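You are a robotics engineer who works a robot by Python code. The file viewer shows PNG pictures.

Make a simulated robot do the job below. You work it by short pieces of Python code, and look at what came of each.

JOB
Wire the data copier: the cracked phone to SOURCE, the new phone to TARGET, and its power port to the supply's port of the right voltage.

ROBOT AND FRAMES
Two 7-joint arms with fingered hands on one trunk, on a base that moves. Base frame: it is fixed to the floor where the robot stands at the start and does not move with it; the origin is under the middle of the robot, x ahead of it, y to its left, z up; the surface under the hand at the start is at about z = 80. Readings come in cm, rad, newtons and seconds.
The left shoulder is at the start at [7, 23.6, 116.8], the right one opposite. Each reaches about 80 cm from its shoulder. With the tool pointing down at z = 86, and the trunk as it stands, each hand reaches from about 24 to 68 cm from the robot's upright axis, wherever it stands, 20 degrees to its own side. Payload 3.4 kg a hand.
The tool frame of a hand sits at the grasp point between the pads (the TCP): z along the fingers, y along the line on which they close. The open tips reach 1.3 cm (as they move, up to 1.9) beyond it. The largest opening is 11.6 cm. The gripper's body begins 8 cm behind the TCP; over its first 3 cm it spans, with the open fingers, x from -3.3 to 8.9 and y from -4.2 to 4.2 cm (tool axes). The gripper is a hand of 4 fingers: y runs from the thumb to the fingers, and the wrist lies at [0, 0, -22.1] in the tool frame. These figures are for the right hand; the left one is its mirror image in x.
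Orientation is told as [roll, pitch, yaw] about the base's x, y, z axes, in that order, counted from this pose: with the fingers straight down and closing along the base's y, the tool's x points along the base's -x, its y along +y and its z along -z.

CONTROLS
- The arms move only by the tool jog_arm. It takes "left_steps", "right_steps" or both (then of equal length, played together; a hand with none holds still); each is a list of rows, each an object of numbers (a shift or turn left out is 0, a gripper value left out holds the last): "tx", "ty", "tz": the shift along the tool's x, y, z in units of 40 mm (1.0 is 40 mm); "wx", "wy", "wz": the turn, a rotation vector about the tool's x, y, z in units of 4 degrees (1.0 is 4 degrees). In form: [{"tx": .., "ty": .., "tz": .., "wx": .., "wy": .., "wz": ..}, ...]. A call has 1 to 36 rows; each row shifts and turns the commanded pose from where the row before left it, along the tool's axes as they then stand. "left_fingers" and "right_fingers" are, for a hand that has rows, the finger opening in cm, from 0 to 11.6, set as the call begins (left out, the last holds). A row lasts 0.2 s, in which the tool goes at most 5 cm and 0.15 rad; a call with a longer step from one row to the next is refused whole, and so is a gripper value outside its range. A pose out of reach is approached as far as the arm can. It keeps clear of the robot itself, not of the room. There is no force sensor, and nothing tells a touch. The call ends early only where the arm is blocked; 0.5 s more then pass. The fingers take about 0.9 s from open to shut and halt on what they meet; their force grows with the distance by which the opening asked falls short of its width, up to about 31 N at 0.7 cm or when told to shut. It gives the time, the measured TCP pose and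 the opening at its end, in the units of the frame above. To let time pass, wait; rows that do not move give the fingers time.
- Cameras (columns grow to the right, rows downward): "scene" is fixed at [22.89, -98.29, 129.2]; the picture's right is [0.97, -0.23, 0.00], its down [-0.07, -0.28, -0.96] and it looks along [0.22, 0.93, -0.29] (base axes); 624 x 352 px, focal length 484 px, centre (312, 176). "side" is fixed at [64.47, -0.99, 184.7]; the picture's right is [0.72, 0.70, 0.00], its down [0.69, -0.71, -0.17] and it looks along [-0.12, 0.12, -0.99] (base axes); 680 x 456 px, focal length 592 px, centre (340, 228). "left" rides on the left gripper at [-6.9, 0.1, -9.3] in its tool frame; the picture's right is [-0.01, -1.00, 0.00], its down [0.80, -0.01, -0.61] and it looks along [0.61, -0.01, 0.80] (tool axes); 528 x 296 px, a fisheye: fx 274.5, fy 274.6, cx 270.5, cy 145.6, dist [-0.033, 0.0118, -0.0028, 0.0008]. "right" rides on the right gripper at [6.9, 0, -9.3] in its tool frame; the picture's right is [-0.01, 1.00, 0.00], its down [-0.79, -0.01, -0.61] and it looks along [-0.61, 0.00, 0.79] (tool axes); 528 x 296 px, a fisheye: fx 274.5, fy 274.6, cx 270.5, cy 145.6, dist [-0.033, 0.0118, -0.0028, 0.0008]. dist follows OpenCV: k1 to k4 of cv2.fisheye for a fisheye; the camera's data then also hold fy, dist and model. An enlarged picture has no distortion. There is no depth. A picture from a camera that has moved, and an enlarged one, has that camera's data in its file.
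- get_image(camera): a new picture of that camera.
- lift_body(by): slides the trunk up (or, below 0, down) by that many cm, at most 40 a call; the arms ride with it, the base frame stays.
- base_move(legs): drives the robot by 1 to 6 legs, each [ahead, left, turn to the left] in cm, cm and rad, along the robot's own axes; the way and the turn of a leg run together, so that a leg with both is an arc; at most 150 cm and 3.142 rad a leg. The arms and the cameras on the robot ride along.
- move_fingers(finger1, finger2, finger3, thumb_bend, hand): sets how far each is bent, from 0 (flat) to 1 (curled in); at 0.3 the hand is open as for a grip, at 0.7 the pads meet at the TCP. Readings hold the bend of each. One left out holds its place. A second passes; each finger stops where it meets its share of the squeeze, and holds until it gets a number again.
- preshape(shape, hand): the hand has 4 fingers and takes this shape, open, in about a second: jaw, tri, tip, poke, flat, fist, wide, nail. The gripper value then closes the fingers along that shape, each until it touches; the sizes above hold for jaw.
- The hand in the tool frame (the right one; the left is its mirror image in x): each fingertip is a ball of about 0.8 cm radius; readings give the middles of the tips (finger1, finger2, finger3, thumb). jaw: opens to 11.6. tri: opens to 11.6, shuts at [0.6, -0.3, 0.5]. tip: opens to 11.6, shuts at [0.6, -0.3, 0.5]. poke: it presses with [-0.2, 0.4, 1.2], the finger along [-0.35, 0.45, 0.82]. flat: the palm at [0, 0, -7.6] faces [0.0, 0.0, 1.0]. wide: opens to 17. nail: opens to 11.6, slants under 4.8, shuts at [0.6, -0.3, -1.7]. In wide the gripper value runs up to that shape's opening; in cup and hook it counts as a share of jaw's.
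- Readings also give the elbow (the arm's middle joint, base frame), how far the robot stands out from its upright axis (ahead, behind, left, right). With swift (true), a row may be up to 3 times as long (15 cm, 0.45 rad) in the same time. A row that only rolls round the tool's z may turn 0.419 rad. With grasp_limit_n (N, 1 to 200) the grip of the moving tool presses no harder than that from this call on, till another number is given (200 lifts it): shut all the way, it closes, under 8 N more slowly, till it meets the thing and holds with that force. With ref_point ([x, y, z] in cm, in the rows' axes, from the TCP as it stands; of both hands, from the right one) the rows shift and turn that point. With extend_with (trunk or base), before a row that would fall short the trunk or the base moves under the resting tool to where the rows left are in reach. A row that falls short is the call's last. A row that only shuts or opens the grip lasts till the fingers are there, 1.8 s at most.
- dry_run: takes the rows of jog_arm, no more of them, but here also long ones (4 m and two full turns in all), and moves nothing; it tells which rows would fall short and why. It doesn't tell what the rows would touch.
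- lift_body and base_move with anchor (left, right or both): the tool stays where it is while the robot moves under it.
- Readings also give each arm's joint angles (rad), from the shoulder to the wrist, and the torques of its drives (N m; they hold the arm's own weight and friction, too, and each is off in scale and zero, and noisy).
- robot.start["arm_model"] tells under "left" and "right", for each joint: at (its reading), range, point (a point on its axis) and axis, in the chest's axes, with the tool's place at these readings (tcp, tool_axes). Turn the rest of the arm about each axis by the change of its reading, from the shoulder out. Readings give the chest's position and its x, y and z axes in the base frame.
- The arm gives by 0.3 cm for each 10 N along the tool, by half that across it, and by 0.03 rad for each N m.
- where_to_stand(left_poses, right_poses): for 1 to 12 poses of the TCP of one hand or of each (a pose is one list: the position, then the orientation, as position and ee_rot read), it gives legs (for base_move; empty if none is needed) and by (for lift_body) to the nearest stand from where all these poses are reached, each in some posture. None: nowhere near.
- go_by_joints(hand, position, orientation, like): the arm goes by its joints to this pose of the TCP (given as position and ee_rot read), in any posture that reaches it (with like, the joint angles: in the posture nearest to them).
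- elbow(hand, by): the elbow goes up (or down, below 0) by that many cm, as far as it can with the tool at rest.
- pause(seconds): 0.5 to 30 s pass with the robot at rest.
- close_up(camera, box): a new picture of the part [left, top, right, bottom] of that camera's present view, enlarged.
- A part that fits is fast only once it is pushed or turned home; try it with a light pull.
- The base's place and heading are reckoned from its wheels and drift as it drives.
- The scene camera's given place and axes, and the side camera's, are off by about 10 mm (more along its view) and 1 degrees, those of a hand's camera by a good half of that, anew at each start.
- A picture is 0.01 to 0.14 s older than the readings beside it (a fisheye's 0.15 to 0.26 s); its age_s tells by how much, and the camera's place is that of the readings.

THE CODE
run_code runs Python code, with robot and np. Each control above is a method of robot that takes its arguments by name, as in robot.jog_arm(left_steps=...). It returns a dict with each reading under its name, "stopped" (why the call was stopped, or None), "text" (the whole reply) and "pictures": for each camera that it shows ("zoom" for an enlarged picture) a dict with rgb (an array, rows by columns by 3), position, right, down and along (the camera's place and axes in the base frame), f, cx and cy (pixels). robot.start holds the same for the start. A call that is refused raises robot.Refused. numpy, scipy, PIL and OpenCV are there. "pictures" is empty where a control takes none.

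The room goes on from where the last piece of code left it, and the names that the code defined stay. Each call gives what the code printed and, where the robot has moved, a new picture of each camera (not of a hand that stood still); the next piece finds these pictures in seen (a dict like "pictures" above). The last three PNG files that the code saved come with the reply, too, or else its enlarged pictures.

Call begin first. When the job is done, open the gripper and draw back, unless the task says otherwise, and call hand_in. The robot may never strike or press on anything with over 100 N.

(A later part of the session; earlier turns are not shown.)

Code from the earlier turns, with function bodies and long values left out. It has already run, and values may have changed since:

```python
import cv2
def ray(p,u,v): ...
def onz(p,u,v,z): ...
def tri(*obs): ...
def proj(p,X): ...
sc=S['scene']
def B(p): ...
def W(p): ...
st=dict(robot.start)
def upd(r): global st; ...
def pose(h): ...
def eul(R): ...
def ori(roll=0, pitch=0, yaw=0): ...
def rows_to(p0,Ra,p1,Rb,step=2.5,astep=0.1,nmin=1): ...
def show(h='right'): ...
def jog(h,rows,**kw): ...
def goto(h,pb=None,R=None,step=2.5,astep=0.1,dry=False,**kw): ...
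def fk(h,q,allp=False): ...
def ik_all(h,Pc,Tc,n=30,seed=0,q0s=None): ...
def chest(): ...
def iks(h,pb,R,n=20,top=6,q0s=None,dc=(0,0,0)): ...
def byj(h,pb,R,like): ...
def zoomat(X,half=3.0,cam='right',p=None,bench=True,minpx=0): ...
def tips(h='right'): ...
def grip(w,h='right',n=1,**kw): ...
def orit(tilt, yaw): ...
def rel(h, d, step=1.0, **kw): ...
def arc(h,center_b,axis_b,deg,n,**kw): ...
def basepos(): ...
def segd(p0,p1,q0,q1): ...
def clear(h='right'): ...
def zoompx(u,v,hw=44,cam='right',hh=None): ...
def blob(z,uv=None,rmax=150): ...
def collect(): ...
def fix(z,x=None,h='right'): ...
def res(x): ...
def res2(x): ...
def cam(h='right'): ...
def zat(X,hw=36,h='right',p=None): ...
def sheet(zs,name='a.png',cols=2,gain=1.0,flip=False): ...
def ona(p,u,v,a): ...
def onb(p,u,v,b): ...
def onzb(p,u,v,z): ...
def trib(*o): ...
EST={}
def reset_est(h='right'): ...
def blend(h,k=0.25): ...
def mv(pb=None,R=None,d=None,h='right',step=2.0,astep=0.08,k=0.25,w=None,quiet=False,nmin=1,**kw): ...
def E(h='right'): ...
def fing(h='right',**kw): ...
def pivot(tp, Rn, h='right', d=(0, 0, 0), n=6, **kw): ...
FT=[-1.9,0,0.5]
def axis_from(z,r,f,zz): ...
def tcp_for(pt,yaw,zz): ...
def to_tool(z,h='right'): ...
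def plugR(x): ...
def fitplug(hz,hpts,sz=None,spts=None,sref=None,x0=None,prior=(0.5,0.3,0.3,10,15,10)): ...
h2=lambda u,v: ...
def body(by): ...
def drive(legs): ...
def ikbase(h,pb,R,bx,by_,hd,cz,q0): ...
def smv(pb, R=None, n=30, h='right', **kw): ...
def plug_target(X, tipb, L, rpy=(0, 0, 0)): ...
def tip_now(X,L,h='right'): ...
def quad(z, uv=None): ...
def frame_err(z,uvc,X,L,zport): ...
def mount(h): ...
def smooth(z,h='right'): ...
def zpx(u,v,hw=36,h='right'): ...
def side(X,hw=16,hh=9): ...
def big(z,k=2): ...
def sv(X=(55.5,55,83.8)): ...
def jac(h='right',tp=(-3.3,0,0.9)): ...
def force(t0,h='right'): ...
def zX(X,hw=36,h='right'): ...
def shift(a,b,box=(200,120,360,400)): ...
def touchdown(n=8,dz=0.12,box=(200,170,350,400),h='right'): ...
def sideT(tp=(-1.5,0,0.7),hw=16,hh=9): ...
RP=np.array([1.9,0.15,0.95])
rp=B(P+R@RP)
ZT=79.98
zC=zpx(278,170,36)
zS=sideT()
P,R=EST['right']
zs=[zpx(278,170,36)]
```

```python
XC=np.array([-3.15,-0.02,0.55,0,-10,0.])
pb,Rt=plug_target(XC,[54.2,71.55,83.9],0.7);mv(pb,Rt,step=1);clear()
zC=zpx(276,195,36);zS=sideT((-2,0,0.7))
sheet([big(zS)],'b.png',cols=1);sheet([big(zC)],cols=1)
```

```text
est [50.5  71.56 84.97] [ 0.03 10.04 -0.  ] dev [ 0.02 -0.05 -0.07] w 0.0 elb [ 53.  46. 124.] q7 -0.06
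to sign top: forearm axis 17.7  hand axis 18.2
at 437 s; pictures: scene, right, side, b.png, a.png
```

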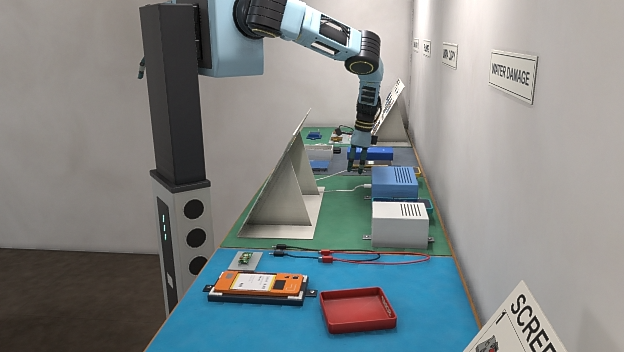

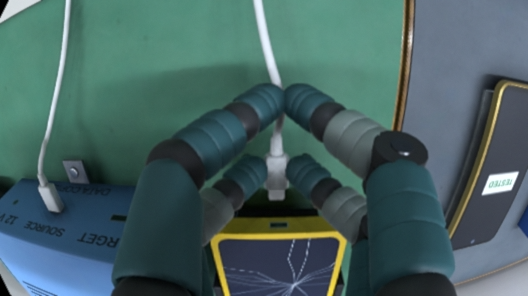

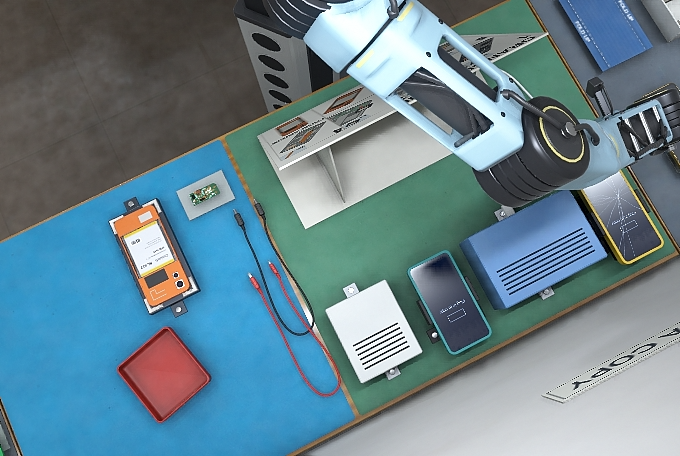

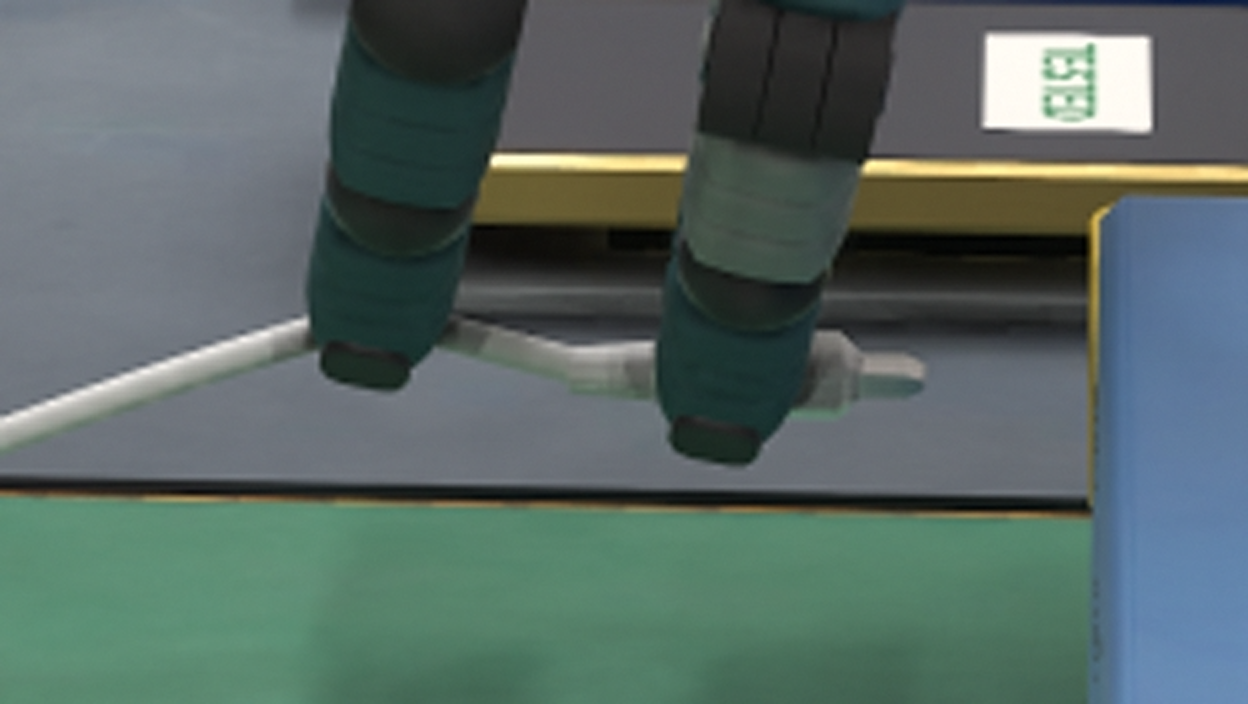

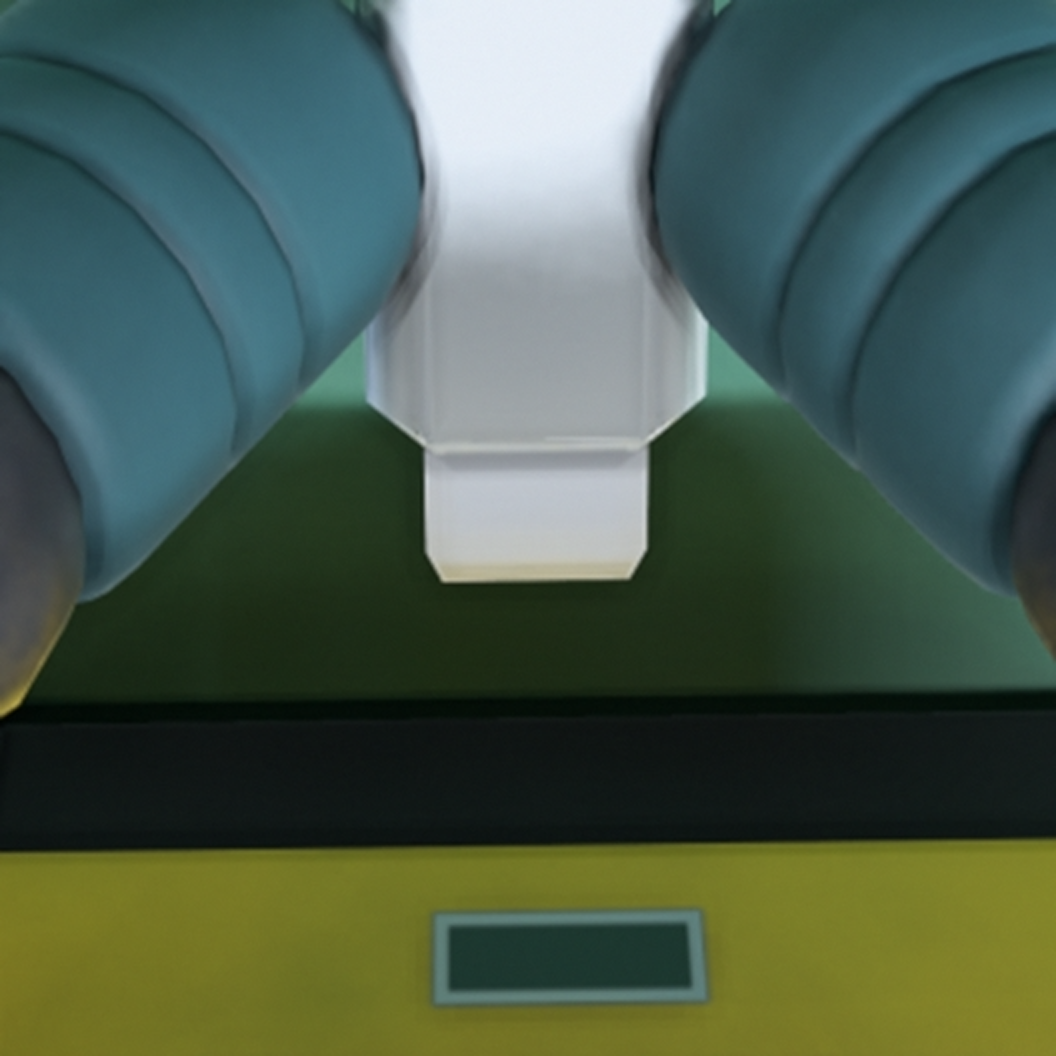

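```python
def tip3(z,uv,depth):
    o,d=ray(z,*uv);return B(o+d*depth/(d@z['along']))
def offs(z,tipuv,depth,top,portuv,gap):
    t=tip3(z,tipuv,depth)-[0,0,top];c=ona(z,*portuv,t[0]+gap);print('tip',t,'port',c,'move',c-t);return c-t
d=offs(zC,h2(537,580),14.67,0.06,h2(570,958),1.78)
mv(d=d-[0.5,0,0],step=0.3,k=0)
def svc(X,k=3):
    s=side(list(X),13,7);return cv2.resize(s['rgb'][88:264,224:400],None,fx=k,fy=k,interpolation=cv2.INTER_CUBIC)
PC=(55.9,71.6,83.9)
sheet([svc(PC),zpx(276,195,36)],gain=1.2)
```

```text
tip [54.35 71.57 83.94] port [56.13 71.71 84.16] move [1.78 0.14 0.23]
est [51.78 71.69 85.2 ] [ 0.03 10.04 -0.  ] dev [-0.01  0.07  0.05] w 0.0 elb [ 53.  46. 124.] q7 -0.11
at 439 s; pictures: scene, right, side, a.png
```

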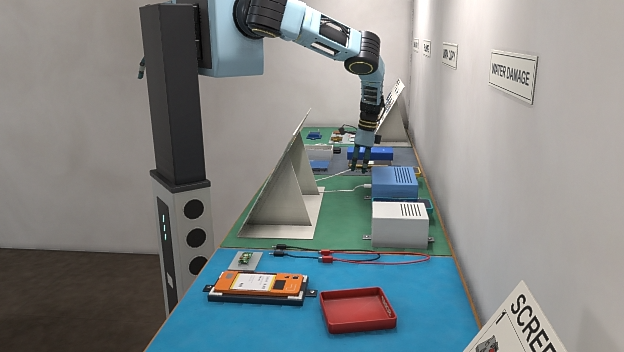

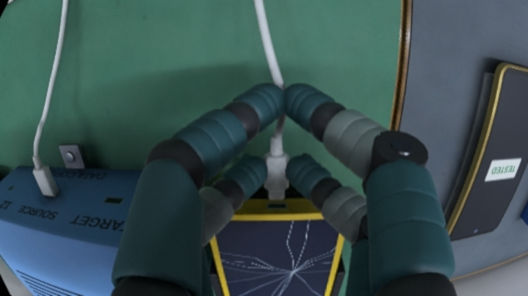

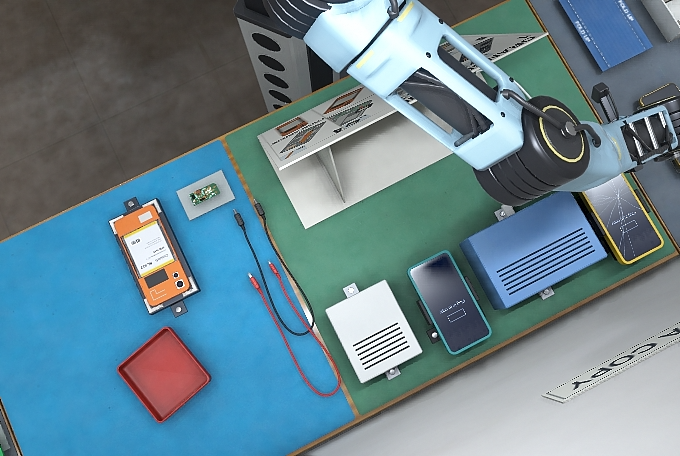

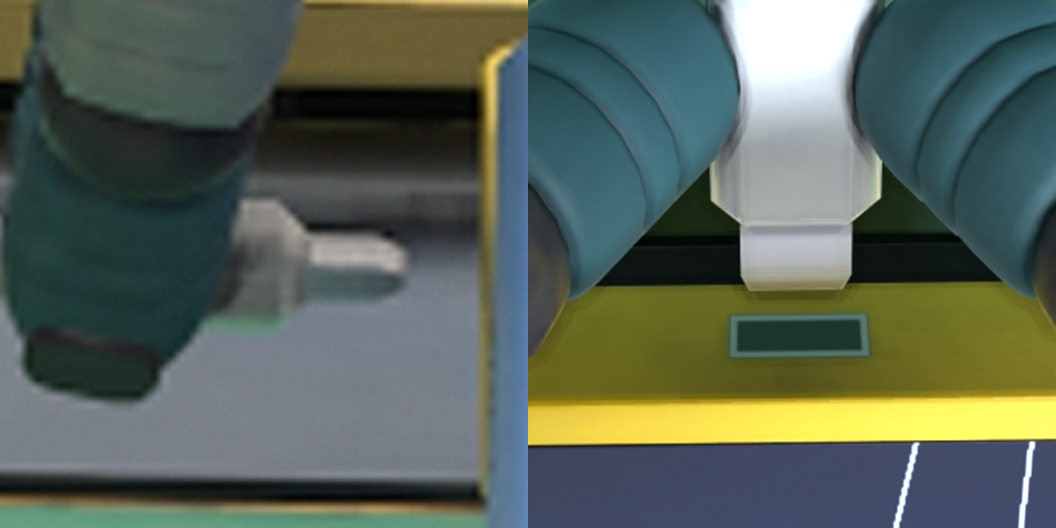

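```python
zC=zpx(276,195,36)
d=offs(zC,(268.5,290),14.67,0.06,(271.5,336),0.555)
A_=[];B_=[]
mv(d=d-[0.2,0,0],step=0.2,k=0);T0=list(st['right_joint torques']);A_.append(svc(PC));B_.append(zpx(276,195,36))
sheet(A_+B_,gain=1.2)
```

```text
tip [55.63 71.71 84.16] port [56.19 71.73 84.1 ] move [ 0.55  0.03 -0.06]
est [52.13 71.72 85.14] [ 0.03 10.04 -0.  ] dev [-0.04 -0.01  0.04] w 0.0 elb [ 53.  46. 123.] q7 -0.12
at 440 s; pictures: scene, right, side, a.png
```

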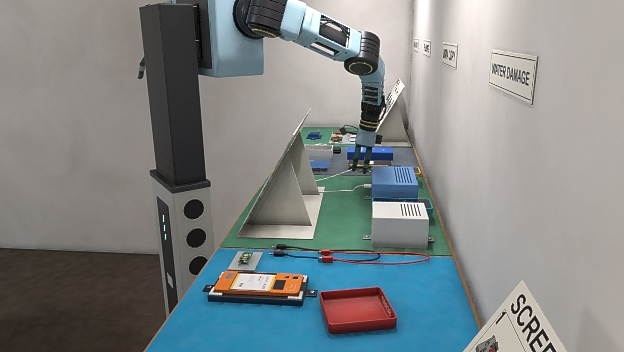

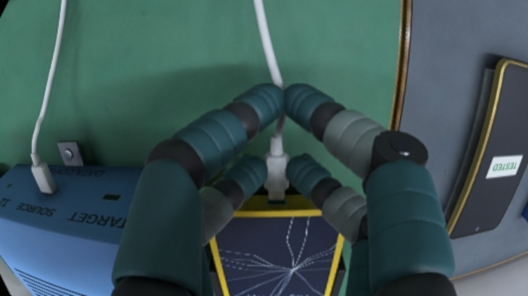

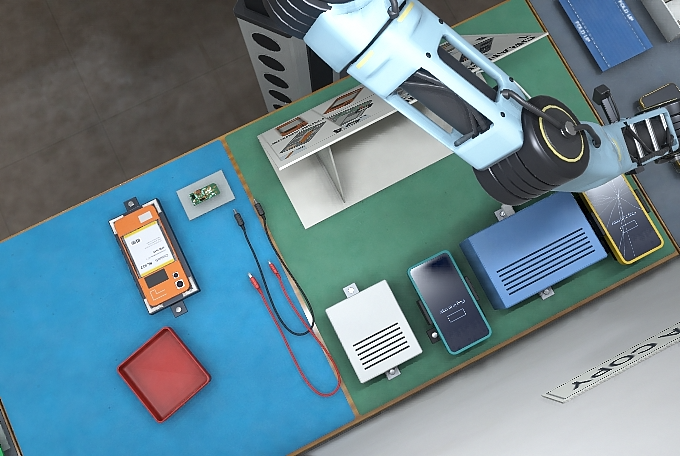

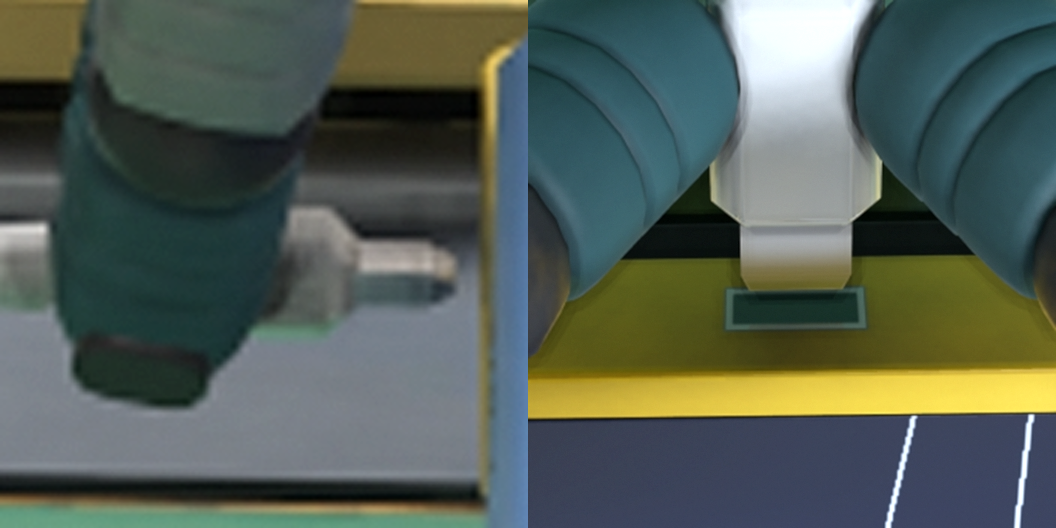

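```python
def push(ds,X,uv=(276,190),fmax=20,dz=None):
    A_=[];B_=[]
    for i,d in enumerate(ds):
        mv(d=d if hasattr(d,'__len__') else [d,0,0],k=0,step=0.15,quiet=True)
        print(E(),'dev',B(pose('right')[0]-EST['right'][0]),end='');F=force(T0)
        A_.append(svc(X));B_.append(zpx(*uv,36))
        if F[0]>fmax: break
    sheet(A_+B_,cols=len(A_),gain=1.2)
push([0.3,0.25,0.25],PC)
```

```text
[52.43 71.72 85.14] dev [-0.21 -0.02  0.08]   force on the world ~ [ 1.8 -0.   0.6]
[52.68 71.72 85.14] dev [-0.3  -0.15  0.11]   force on the world ~ [ 3.5 -0.  -0.2]
[52.93 71.72 85.14] dev [-0.51 -0.08 -0.02]   force on the world ~ [ 6.8  0.4 -1.2]
at 443 s; pictures: scene, right, side, a.png
```

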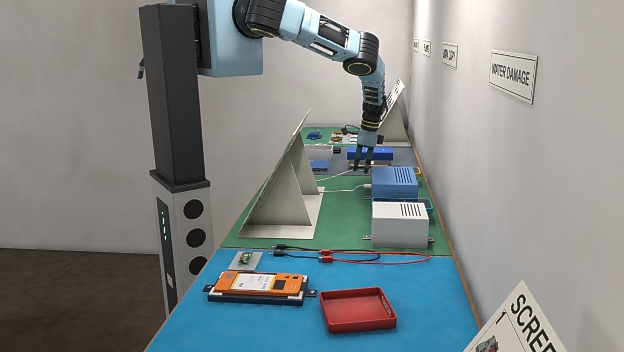

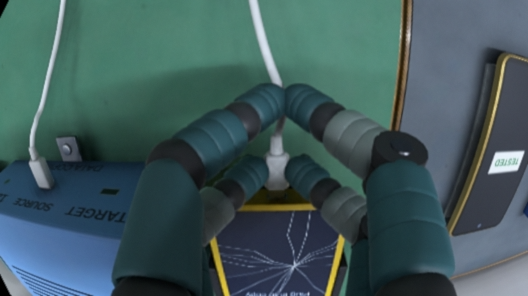

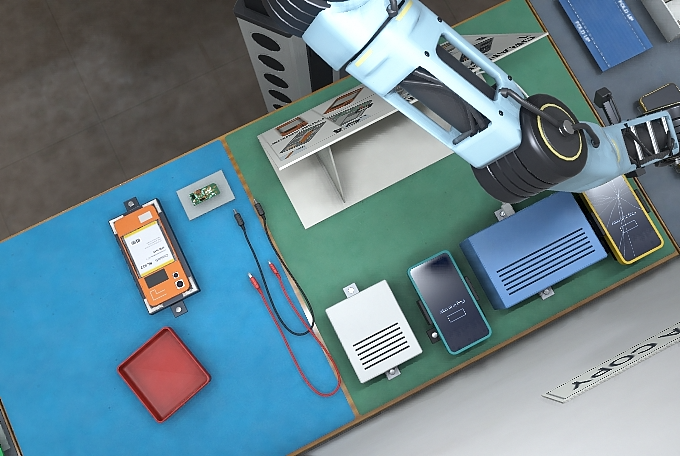

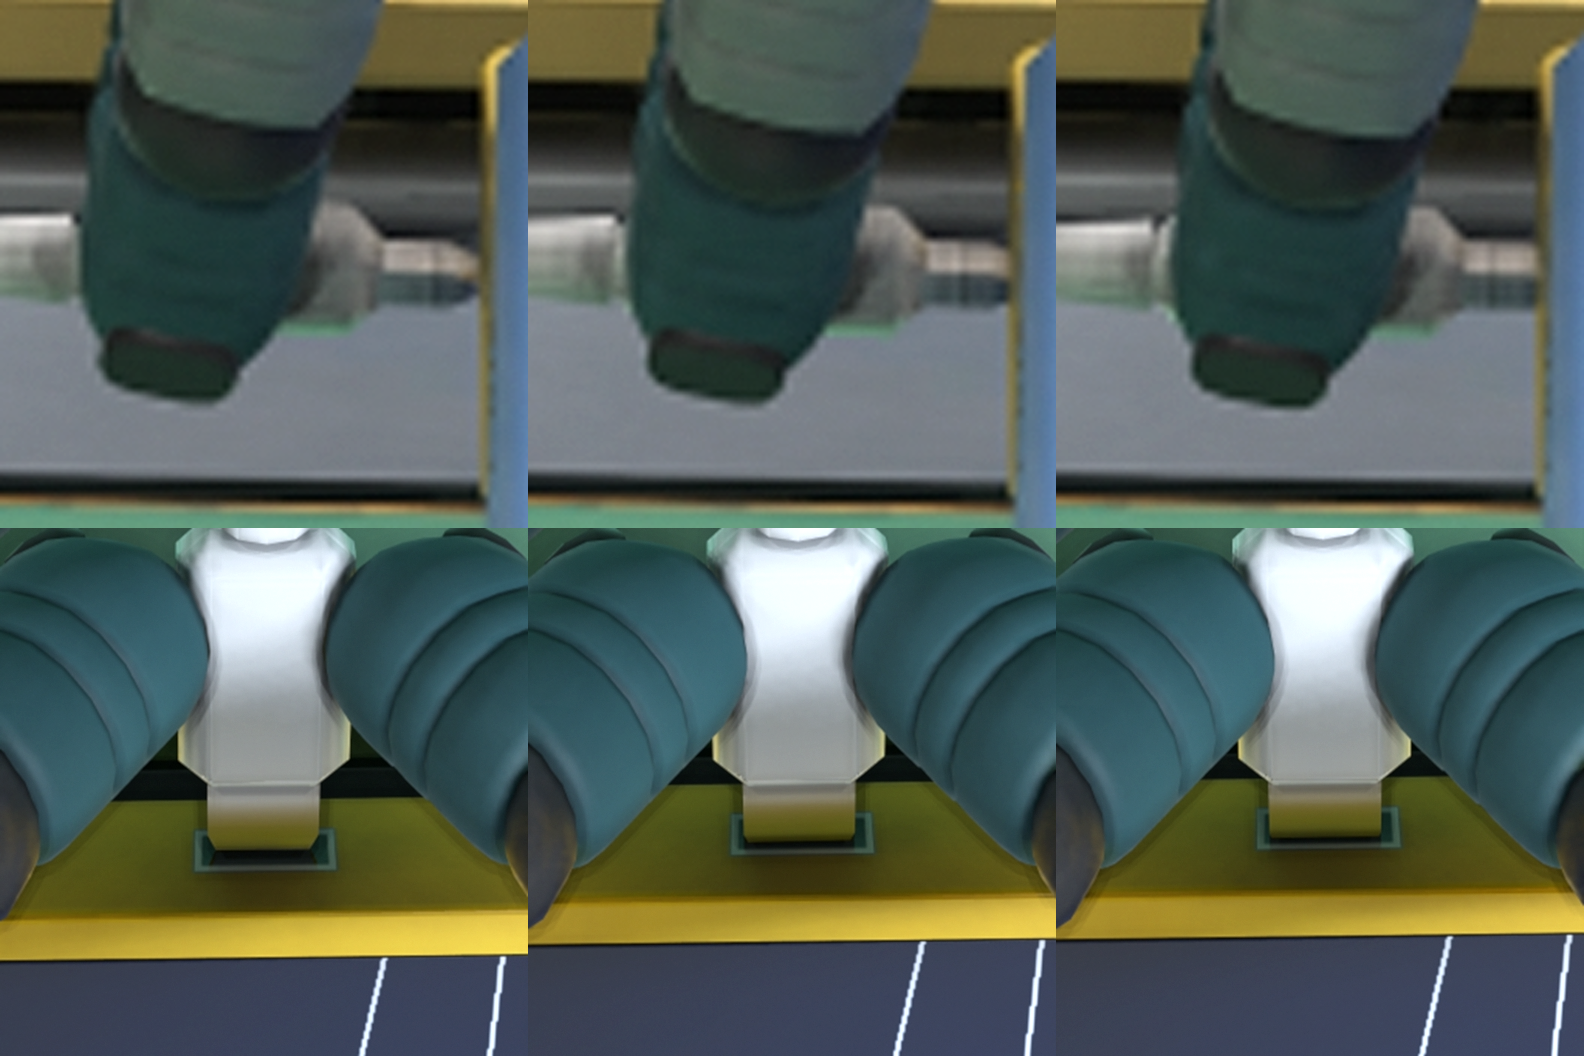

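```python
push([0.25,0.25,0.25],PC,fmax=16)
```

```text
[53.18 71.72 85.14] dev [-0.58 -0.08  0.16]   force on the world ~ [ 8.2  0.7 -1. ]
[53.43 71.72 85.14] dev [-0.51 -0.12 -0.12]   force on the world ~ [11.1  1.3 -1.8]
[53.68 71.72 85.14] dev [-0.59 -0.07 -0.03]   force on the world ~ [10.   1.2 -0.3]
at 445 s; pictures: scene, right, side, a.png
```

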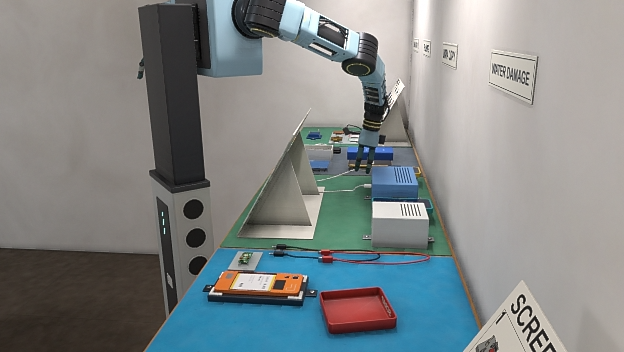

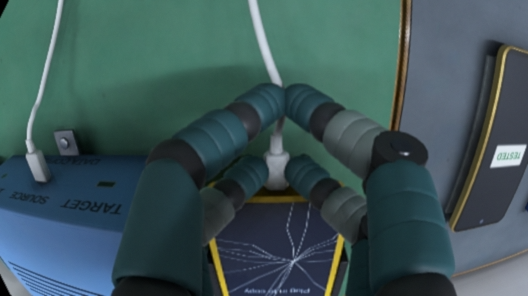

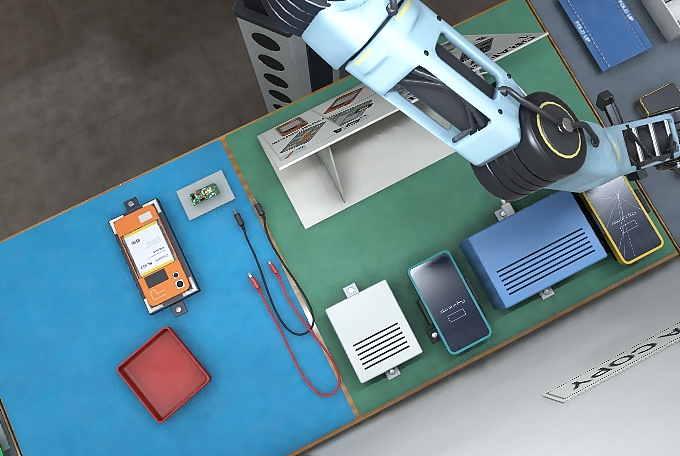

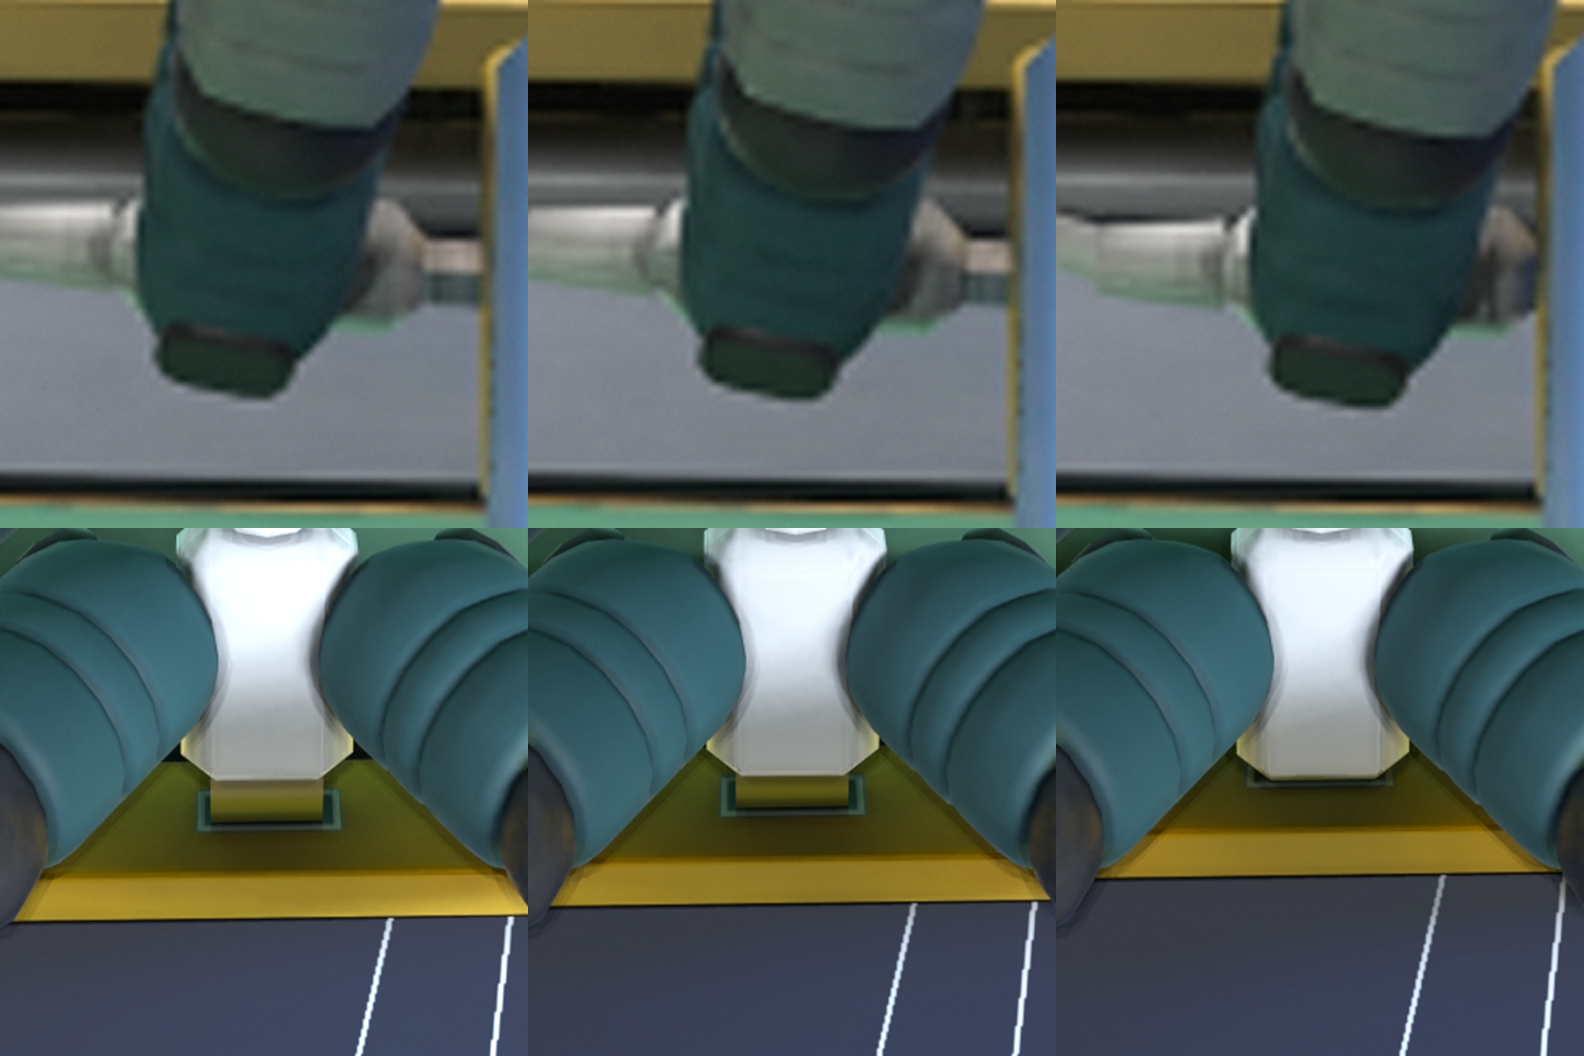

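```python
push([0.25,-0.8,-0.27],PC,fmax=30)
```

```text
[53.93 71.72 85.14] dev [-0.74  0.05 -0.11]   force on the world ~ [14.   0.9 -0.7]
[53.13 71.72 85.14] dev [-0.04 -0.07 -0.04]   force on the world ~ [ 2.2 -0.5  0.6]
[52.86 71.72 85.14] dev [ 0.23 -0.06  0.05]   force on the world ~ [-1.9 -1.5  0.9]
at 448 s; pictures: scene, side, a.png
```

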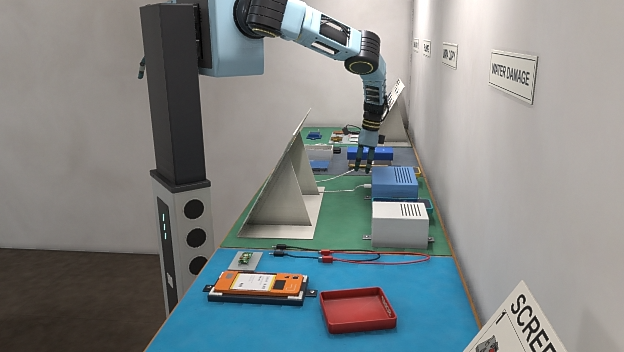

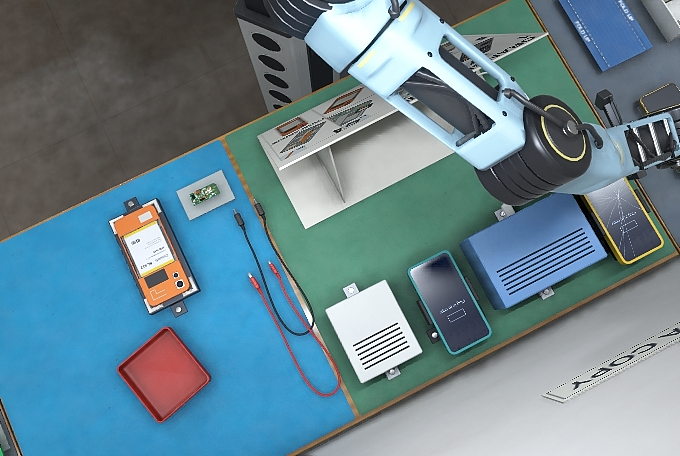

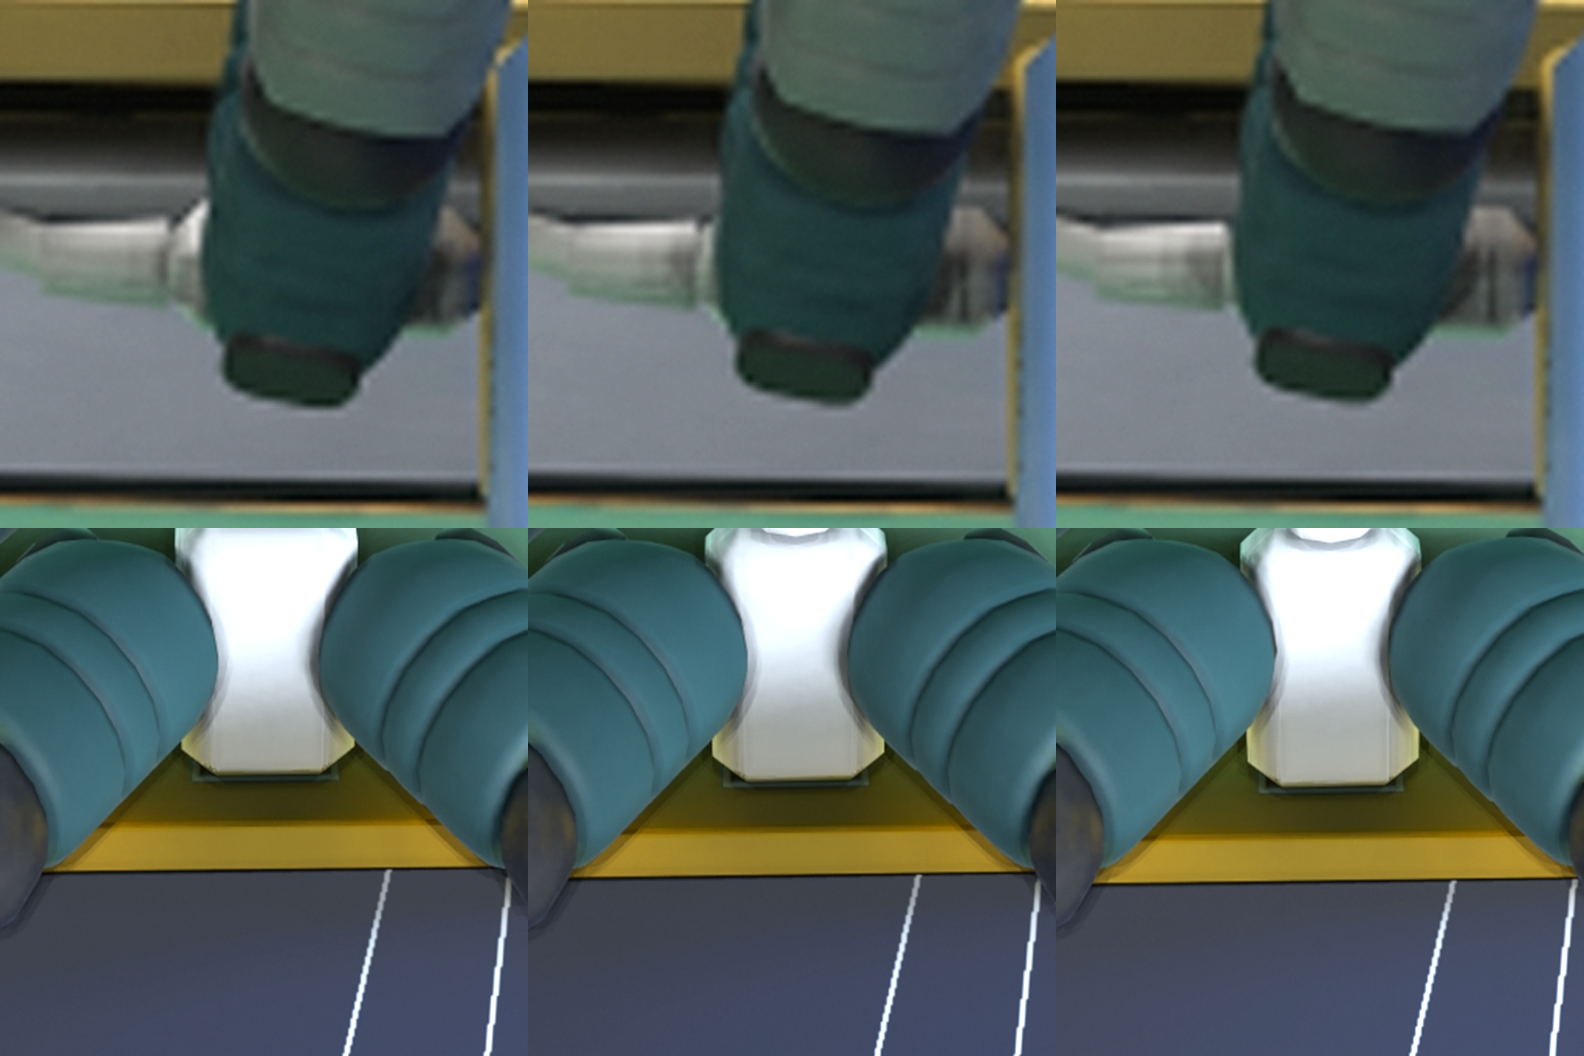

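```python
mv(d=[0.2,0,0],k=0)
grip(3.0);upd(robot.pause(seconds=0.5))
mv(d=[-0.6,0,0.5],step=0.3);mv(d=[-0.5,0,4],step=1)
zs=[svc(PC),zX([55.5,71.7,84],45)]
mv([50,66,100],ori())
mv([50,60,116],ori())
sheet(zs)
```

```text
est [53.06 71.72 85.14] [ 0.03 10.04 -0.  ] dev [ 0.06 -0.05  0.01] w 0.0 elb [ 52.  46. 124.] q7 -0.17
jaw w 3.18 bend [0.6, 0.6, 0.6, 0.59] tips [[1.91, 2.36, 0.51], [-1.88, 2.33, 0.5], [-1.95, -2.27, 0.45], [1.92, -2.28, 0.36]]
est [52.5  71.67 85.66] [ 0.01 10.03 -0.  ] dev [ 0.17 -0.21  0.09] w 3.18 elb [ 53.  46. 124.] q7 -0.13
est [51.98 71.66 89.62] [-0.01 10.03 -0.01] dev [-0.1  -0.04 -0.17] w 3.18 elb [ 54.  45. 126.] q7 -0.03
est [ 49.97  65.96 100.03] [ 0.07 -0.   -0.02] dev [-0.1  -0.17  0.12] w 3.18 elb [ 58.  39. 135.] q7 0.39
est [ 49.99  59.99 116.01] [ 0.04 -0.   -0.02] dev [-0.05 -0.04  0.05] w 3.18 elb [ 57.  30. 142.] q7 0.34
at 458 s; pictures: scene, right, side, a.png
```

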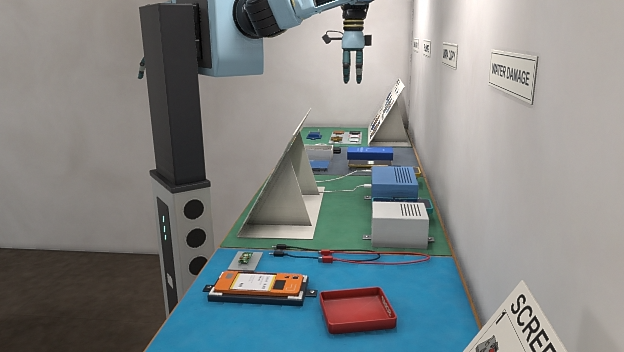

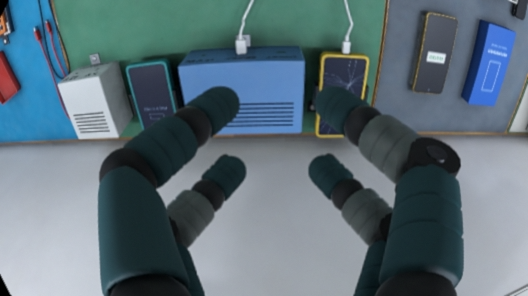

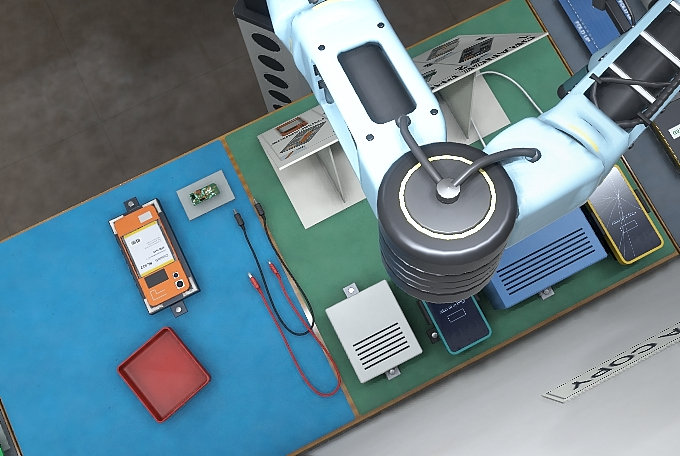

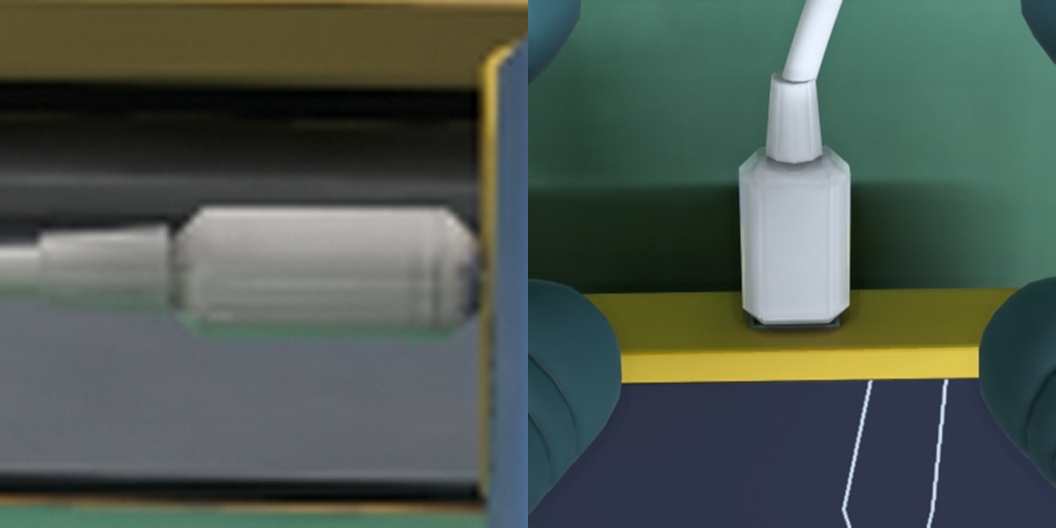

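```python
mv([48,50,120],ori(0,0,20))
hd=np.radians(basepos()[1])
drive([[0,0,float(-hd)]])
drive([[-0.5,-16,0]])
show('left')
smv([50,9,112],ori(0,0,-20),n=12)
smv([50,9,108],ori(0,0,-100),n=20)
smv([52,9,100],ori(0,0,-179),n=20)
```

```text
est [ 47.99  50.01 120.  ] [ 0.04  0.01 19.95] dev [-0.06  0.05  0.01] w 3.18 elb [ 55.  20. 140.] q7 -0.02
right t 462.0 bench p [ 41.68  25.09 120.16] rpy [ -0.06   0.23 -20.06] w 3.18 elbow [ 28.05  -2.39 139.24] wrist [ 41.77  25.08 142.26] q [ 2.14  1.24 -1.81  2.44  1.92 -1.63 -0.02]
base (array([10.57, 45.8 ]), np.float64(0.6215758787351638))
right t 464.3 bench p [ 41.58   9.3  120.09] rpy [ -0.06   0.17 -19.78] w 3.18 elbow [ 28.1  -18.07 139.55] wrist [ 41.65   9.3  142.19] q [ 2.14  1.23 -1.81  2.44  1.92 -1.63 -0.02]
base (array([10.04, 30.22]), np.float64(0.9080547763005756))
left t 464.3 bench p [ 12.6   89.93 114.2 ] rpy [ 0.23 -0.11 70.69] w 11.61 elbow [ 36.02  71.67 142.46] wrist [ 12.66  89.86 136.3 ] q [-1.16  2.56 -1.7   1.99  1.3   1.34 -2.92]
right t 467.5 bench p [ 49.89   9.   111.95] rpy [ -0.06   0.17 -19.78] w 3.18 elbow [ 32.63 -16.2  137.67] wrist [ 49.96   9.   134.05] q [ 1.9   1.08 -1.92  2.16  1.67 -1.44 -0.17]
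right t 472.1 bench p [ 50.11   9.02 107.91] rpy [   0.17    0.17 -100.1 ] w 3.18 elbow [ 33.05 -15.59 137.24] wrist [ 50.03   8.96 130.01] q [ 1.89  1.06 -2.04  2.16  1.6  -1.33  1.25]
right t 476.6 bench p [51.87  8.82 99.92] rpy [   0.      0.06 -178.9 ] w 3.18 elbow [ 35.65 -14.07 134.68] wrist [ 51.85   8.82 122.02] q [ 1.74  0.95 -2.12  2.01  1.49 -1.16  2.61]
at 477 s; pictures: scene, right, left, side
```

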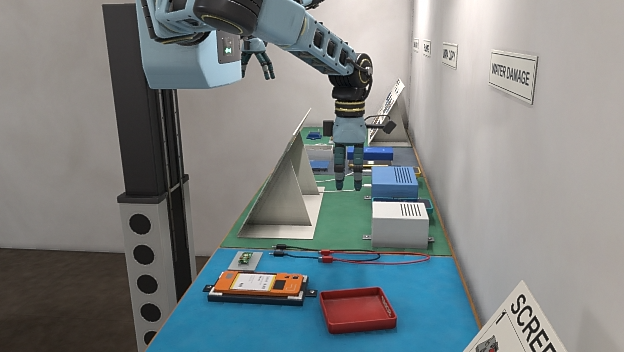

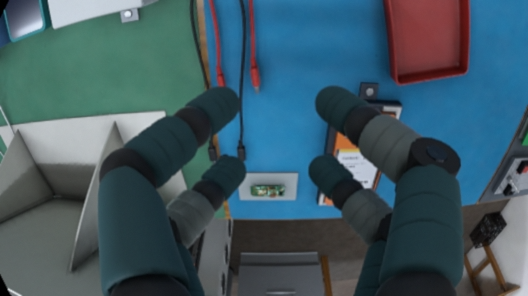

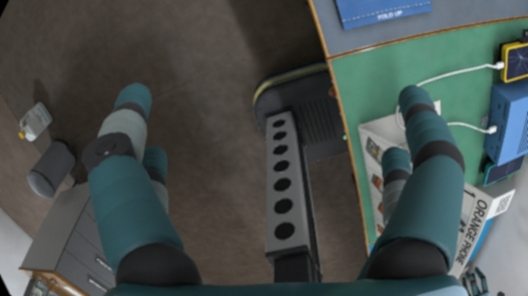

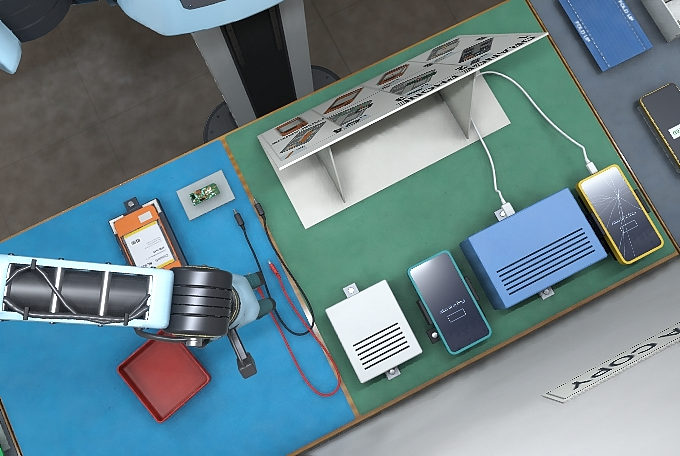

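```python
c0=onzb(smooth(seen['right']),255,75,81);print(c0)
Z=[]
mv([47,c0[1],89],ori(0,0,180),w=2.0);Z.append(zX(c0))
mv([51,c0[1],85],ori(0,0,180));Z.append(zX(c0))
sheet(Z)
```

```text
[47.24 10.97 81.  ]
est [47.02 10.95 88.96] [ -0.    -0.03 179.9 ] dev [ 0.08 -0.09 -0.17] w 2.09 elb [ 37. -12. 128.] q7 2.84
est [50.98 10.96 84.93] [ -0.    -0.06 179.93] dev [-0.08 -0.02 -0.27] w 2.09 elb [ 38. -10. 126.] q7 2.71
at 480 s; pictures: scene, right, side, a.png
```

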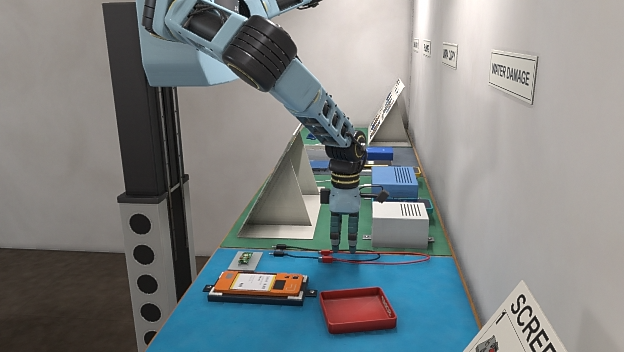

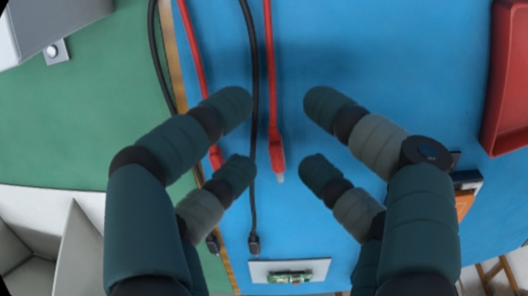

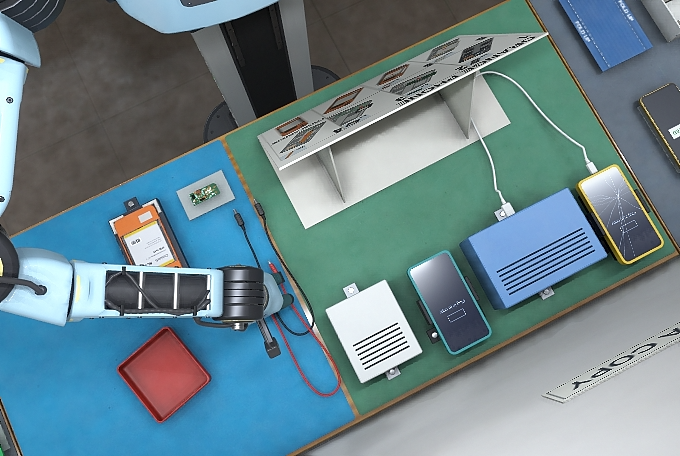

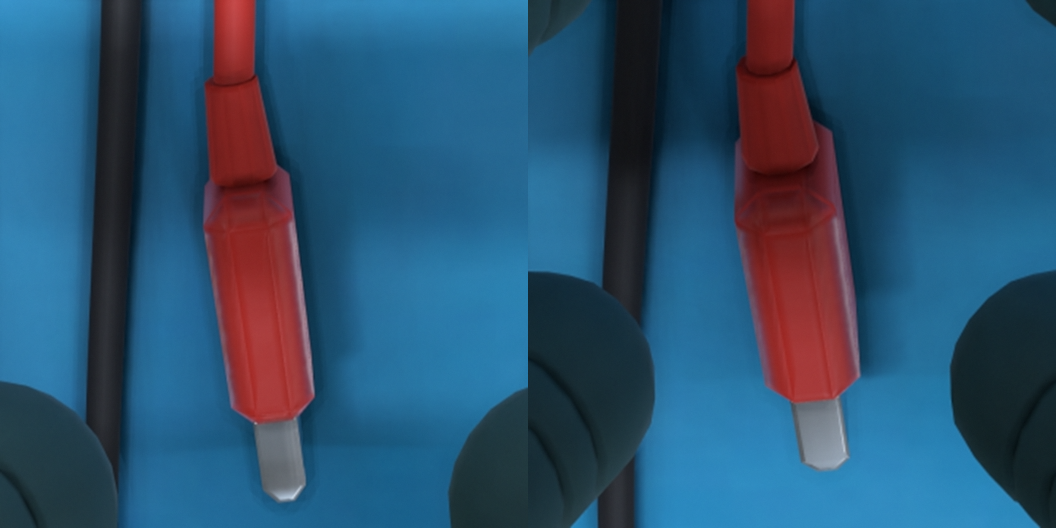

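```python
print(trib((Z[0],249,230),(Z[1],257,236)),trib((Z[0],274,412),(Z[1],287,399)),trib((Z[0],285,500),(Z[1],298,470)))
r_,f_,yw=axis_from(Z[1],(257,236),(287,399),81.47)
u=(f_-r_)/np.linalg.norm(f_-r_);lat=np.array([-u[1],u[0],0])   # tool +y
g=f_-u*1.25
mv(tcp_for(g+0.25*lat,yw,83.5),ori(0,0,yw),grasp_limit_n=20)
mv(tcp_for(g+0.25*lat,yw,82.1),step=0.4);zs=[zpx(276,150,60)]
mv(d=1.1*lat,step=0.15,k=0.1);zs.append(zpx(276,150,60))
mv(d=1.0*lat+[0,0,-0.05],step=0.15,k=0.1);zs.append(zpx(276,150,60))
sheet(zs,cols=3,gain=1.2)
```

```text
(array([47.93, 11.05, 81.5 ]), [0.04, 0.04]) (array([46.02, 10.79, 81.47]), [0.05, 0.05]) (array([44.88, 10.66, 81.24]), [0.05, 0.05])
rear [47.91 11.01 81.47] front [46.02 10.74 81.47] yaw -171.7 len 1.91
est [49.2  10.95 83.5 ] [   0.01   -0.03 -171.78] dev [0.09 0.02 0.02] w 2.09 elb [ 38. -10. 126.] q7 2.63
est [49.18 10.92 82.09] [   0.04   -0.01 -171.81] dev [ 0.03 -0.1  -0.03] w 2.09 elb [ 39.  -9. 125.] q7 2.63
est [49.33  9.85 82.08] [   0.05   -0.   -171.82] dev [-0.09  0.21 -0.09] w 2.09 elb [ 38. -10. 125.] q7 2.61
est [49.47  8.89 82.03] [   0.05    0.01 -171.83] dev [-0.07  0.26 -0.01] w 2.09 elb [ 38. -10. 125.] q7 2.57
at 486 s; pictures: scene, right, side, a.png
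```

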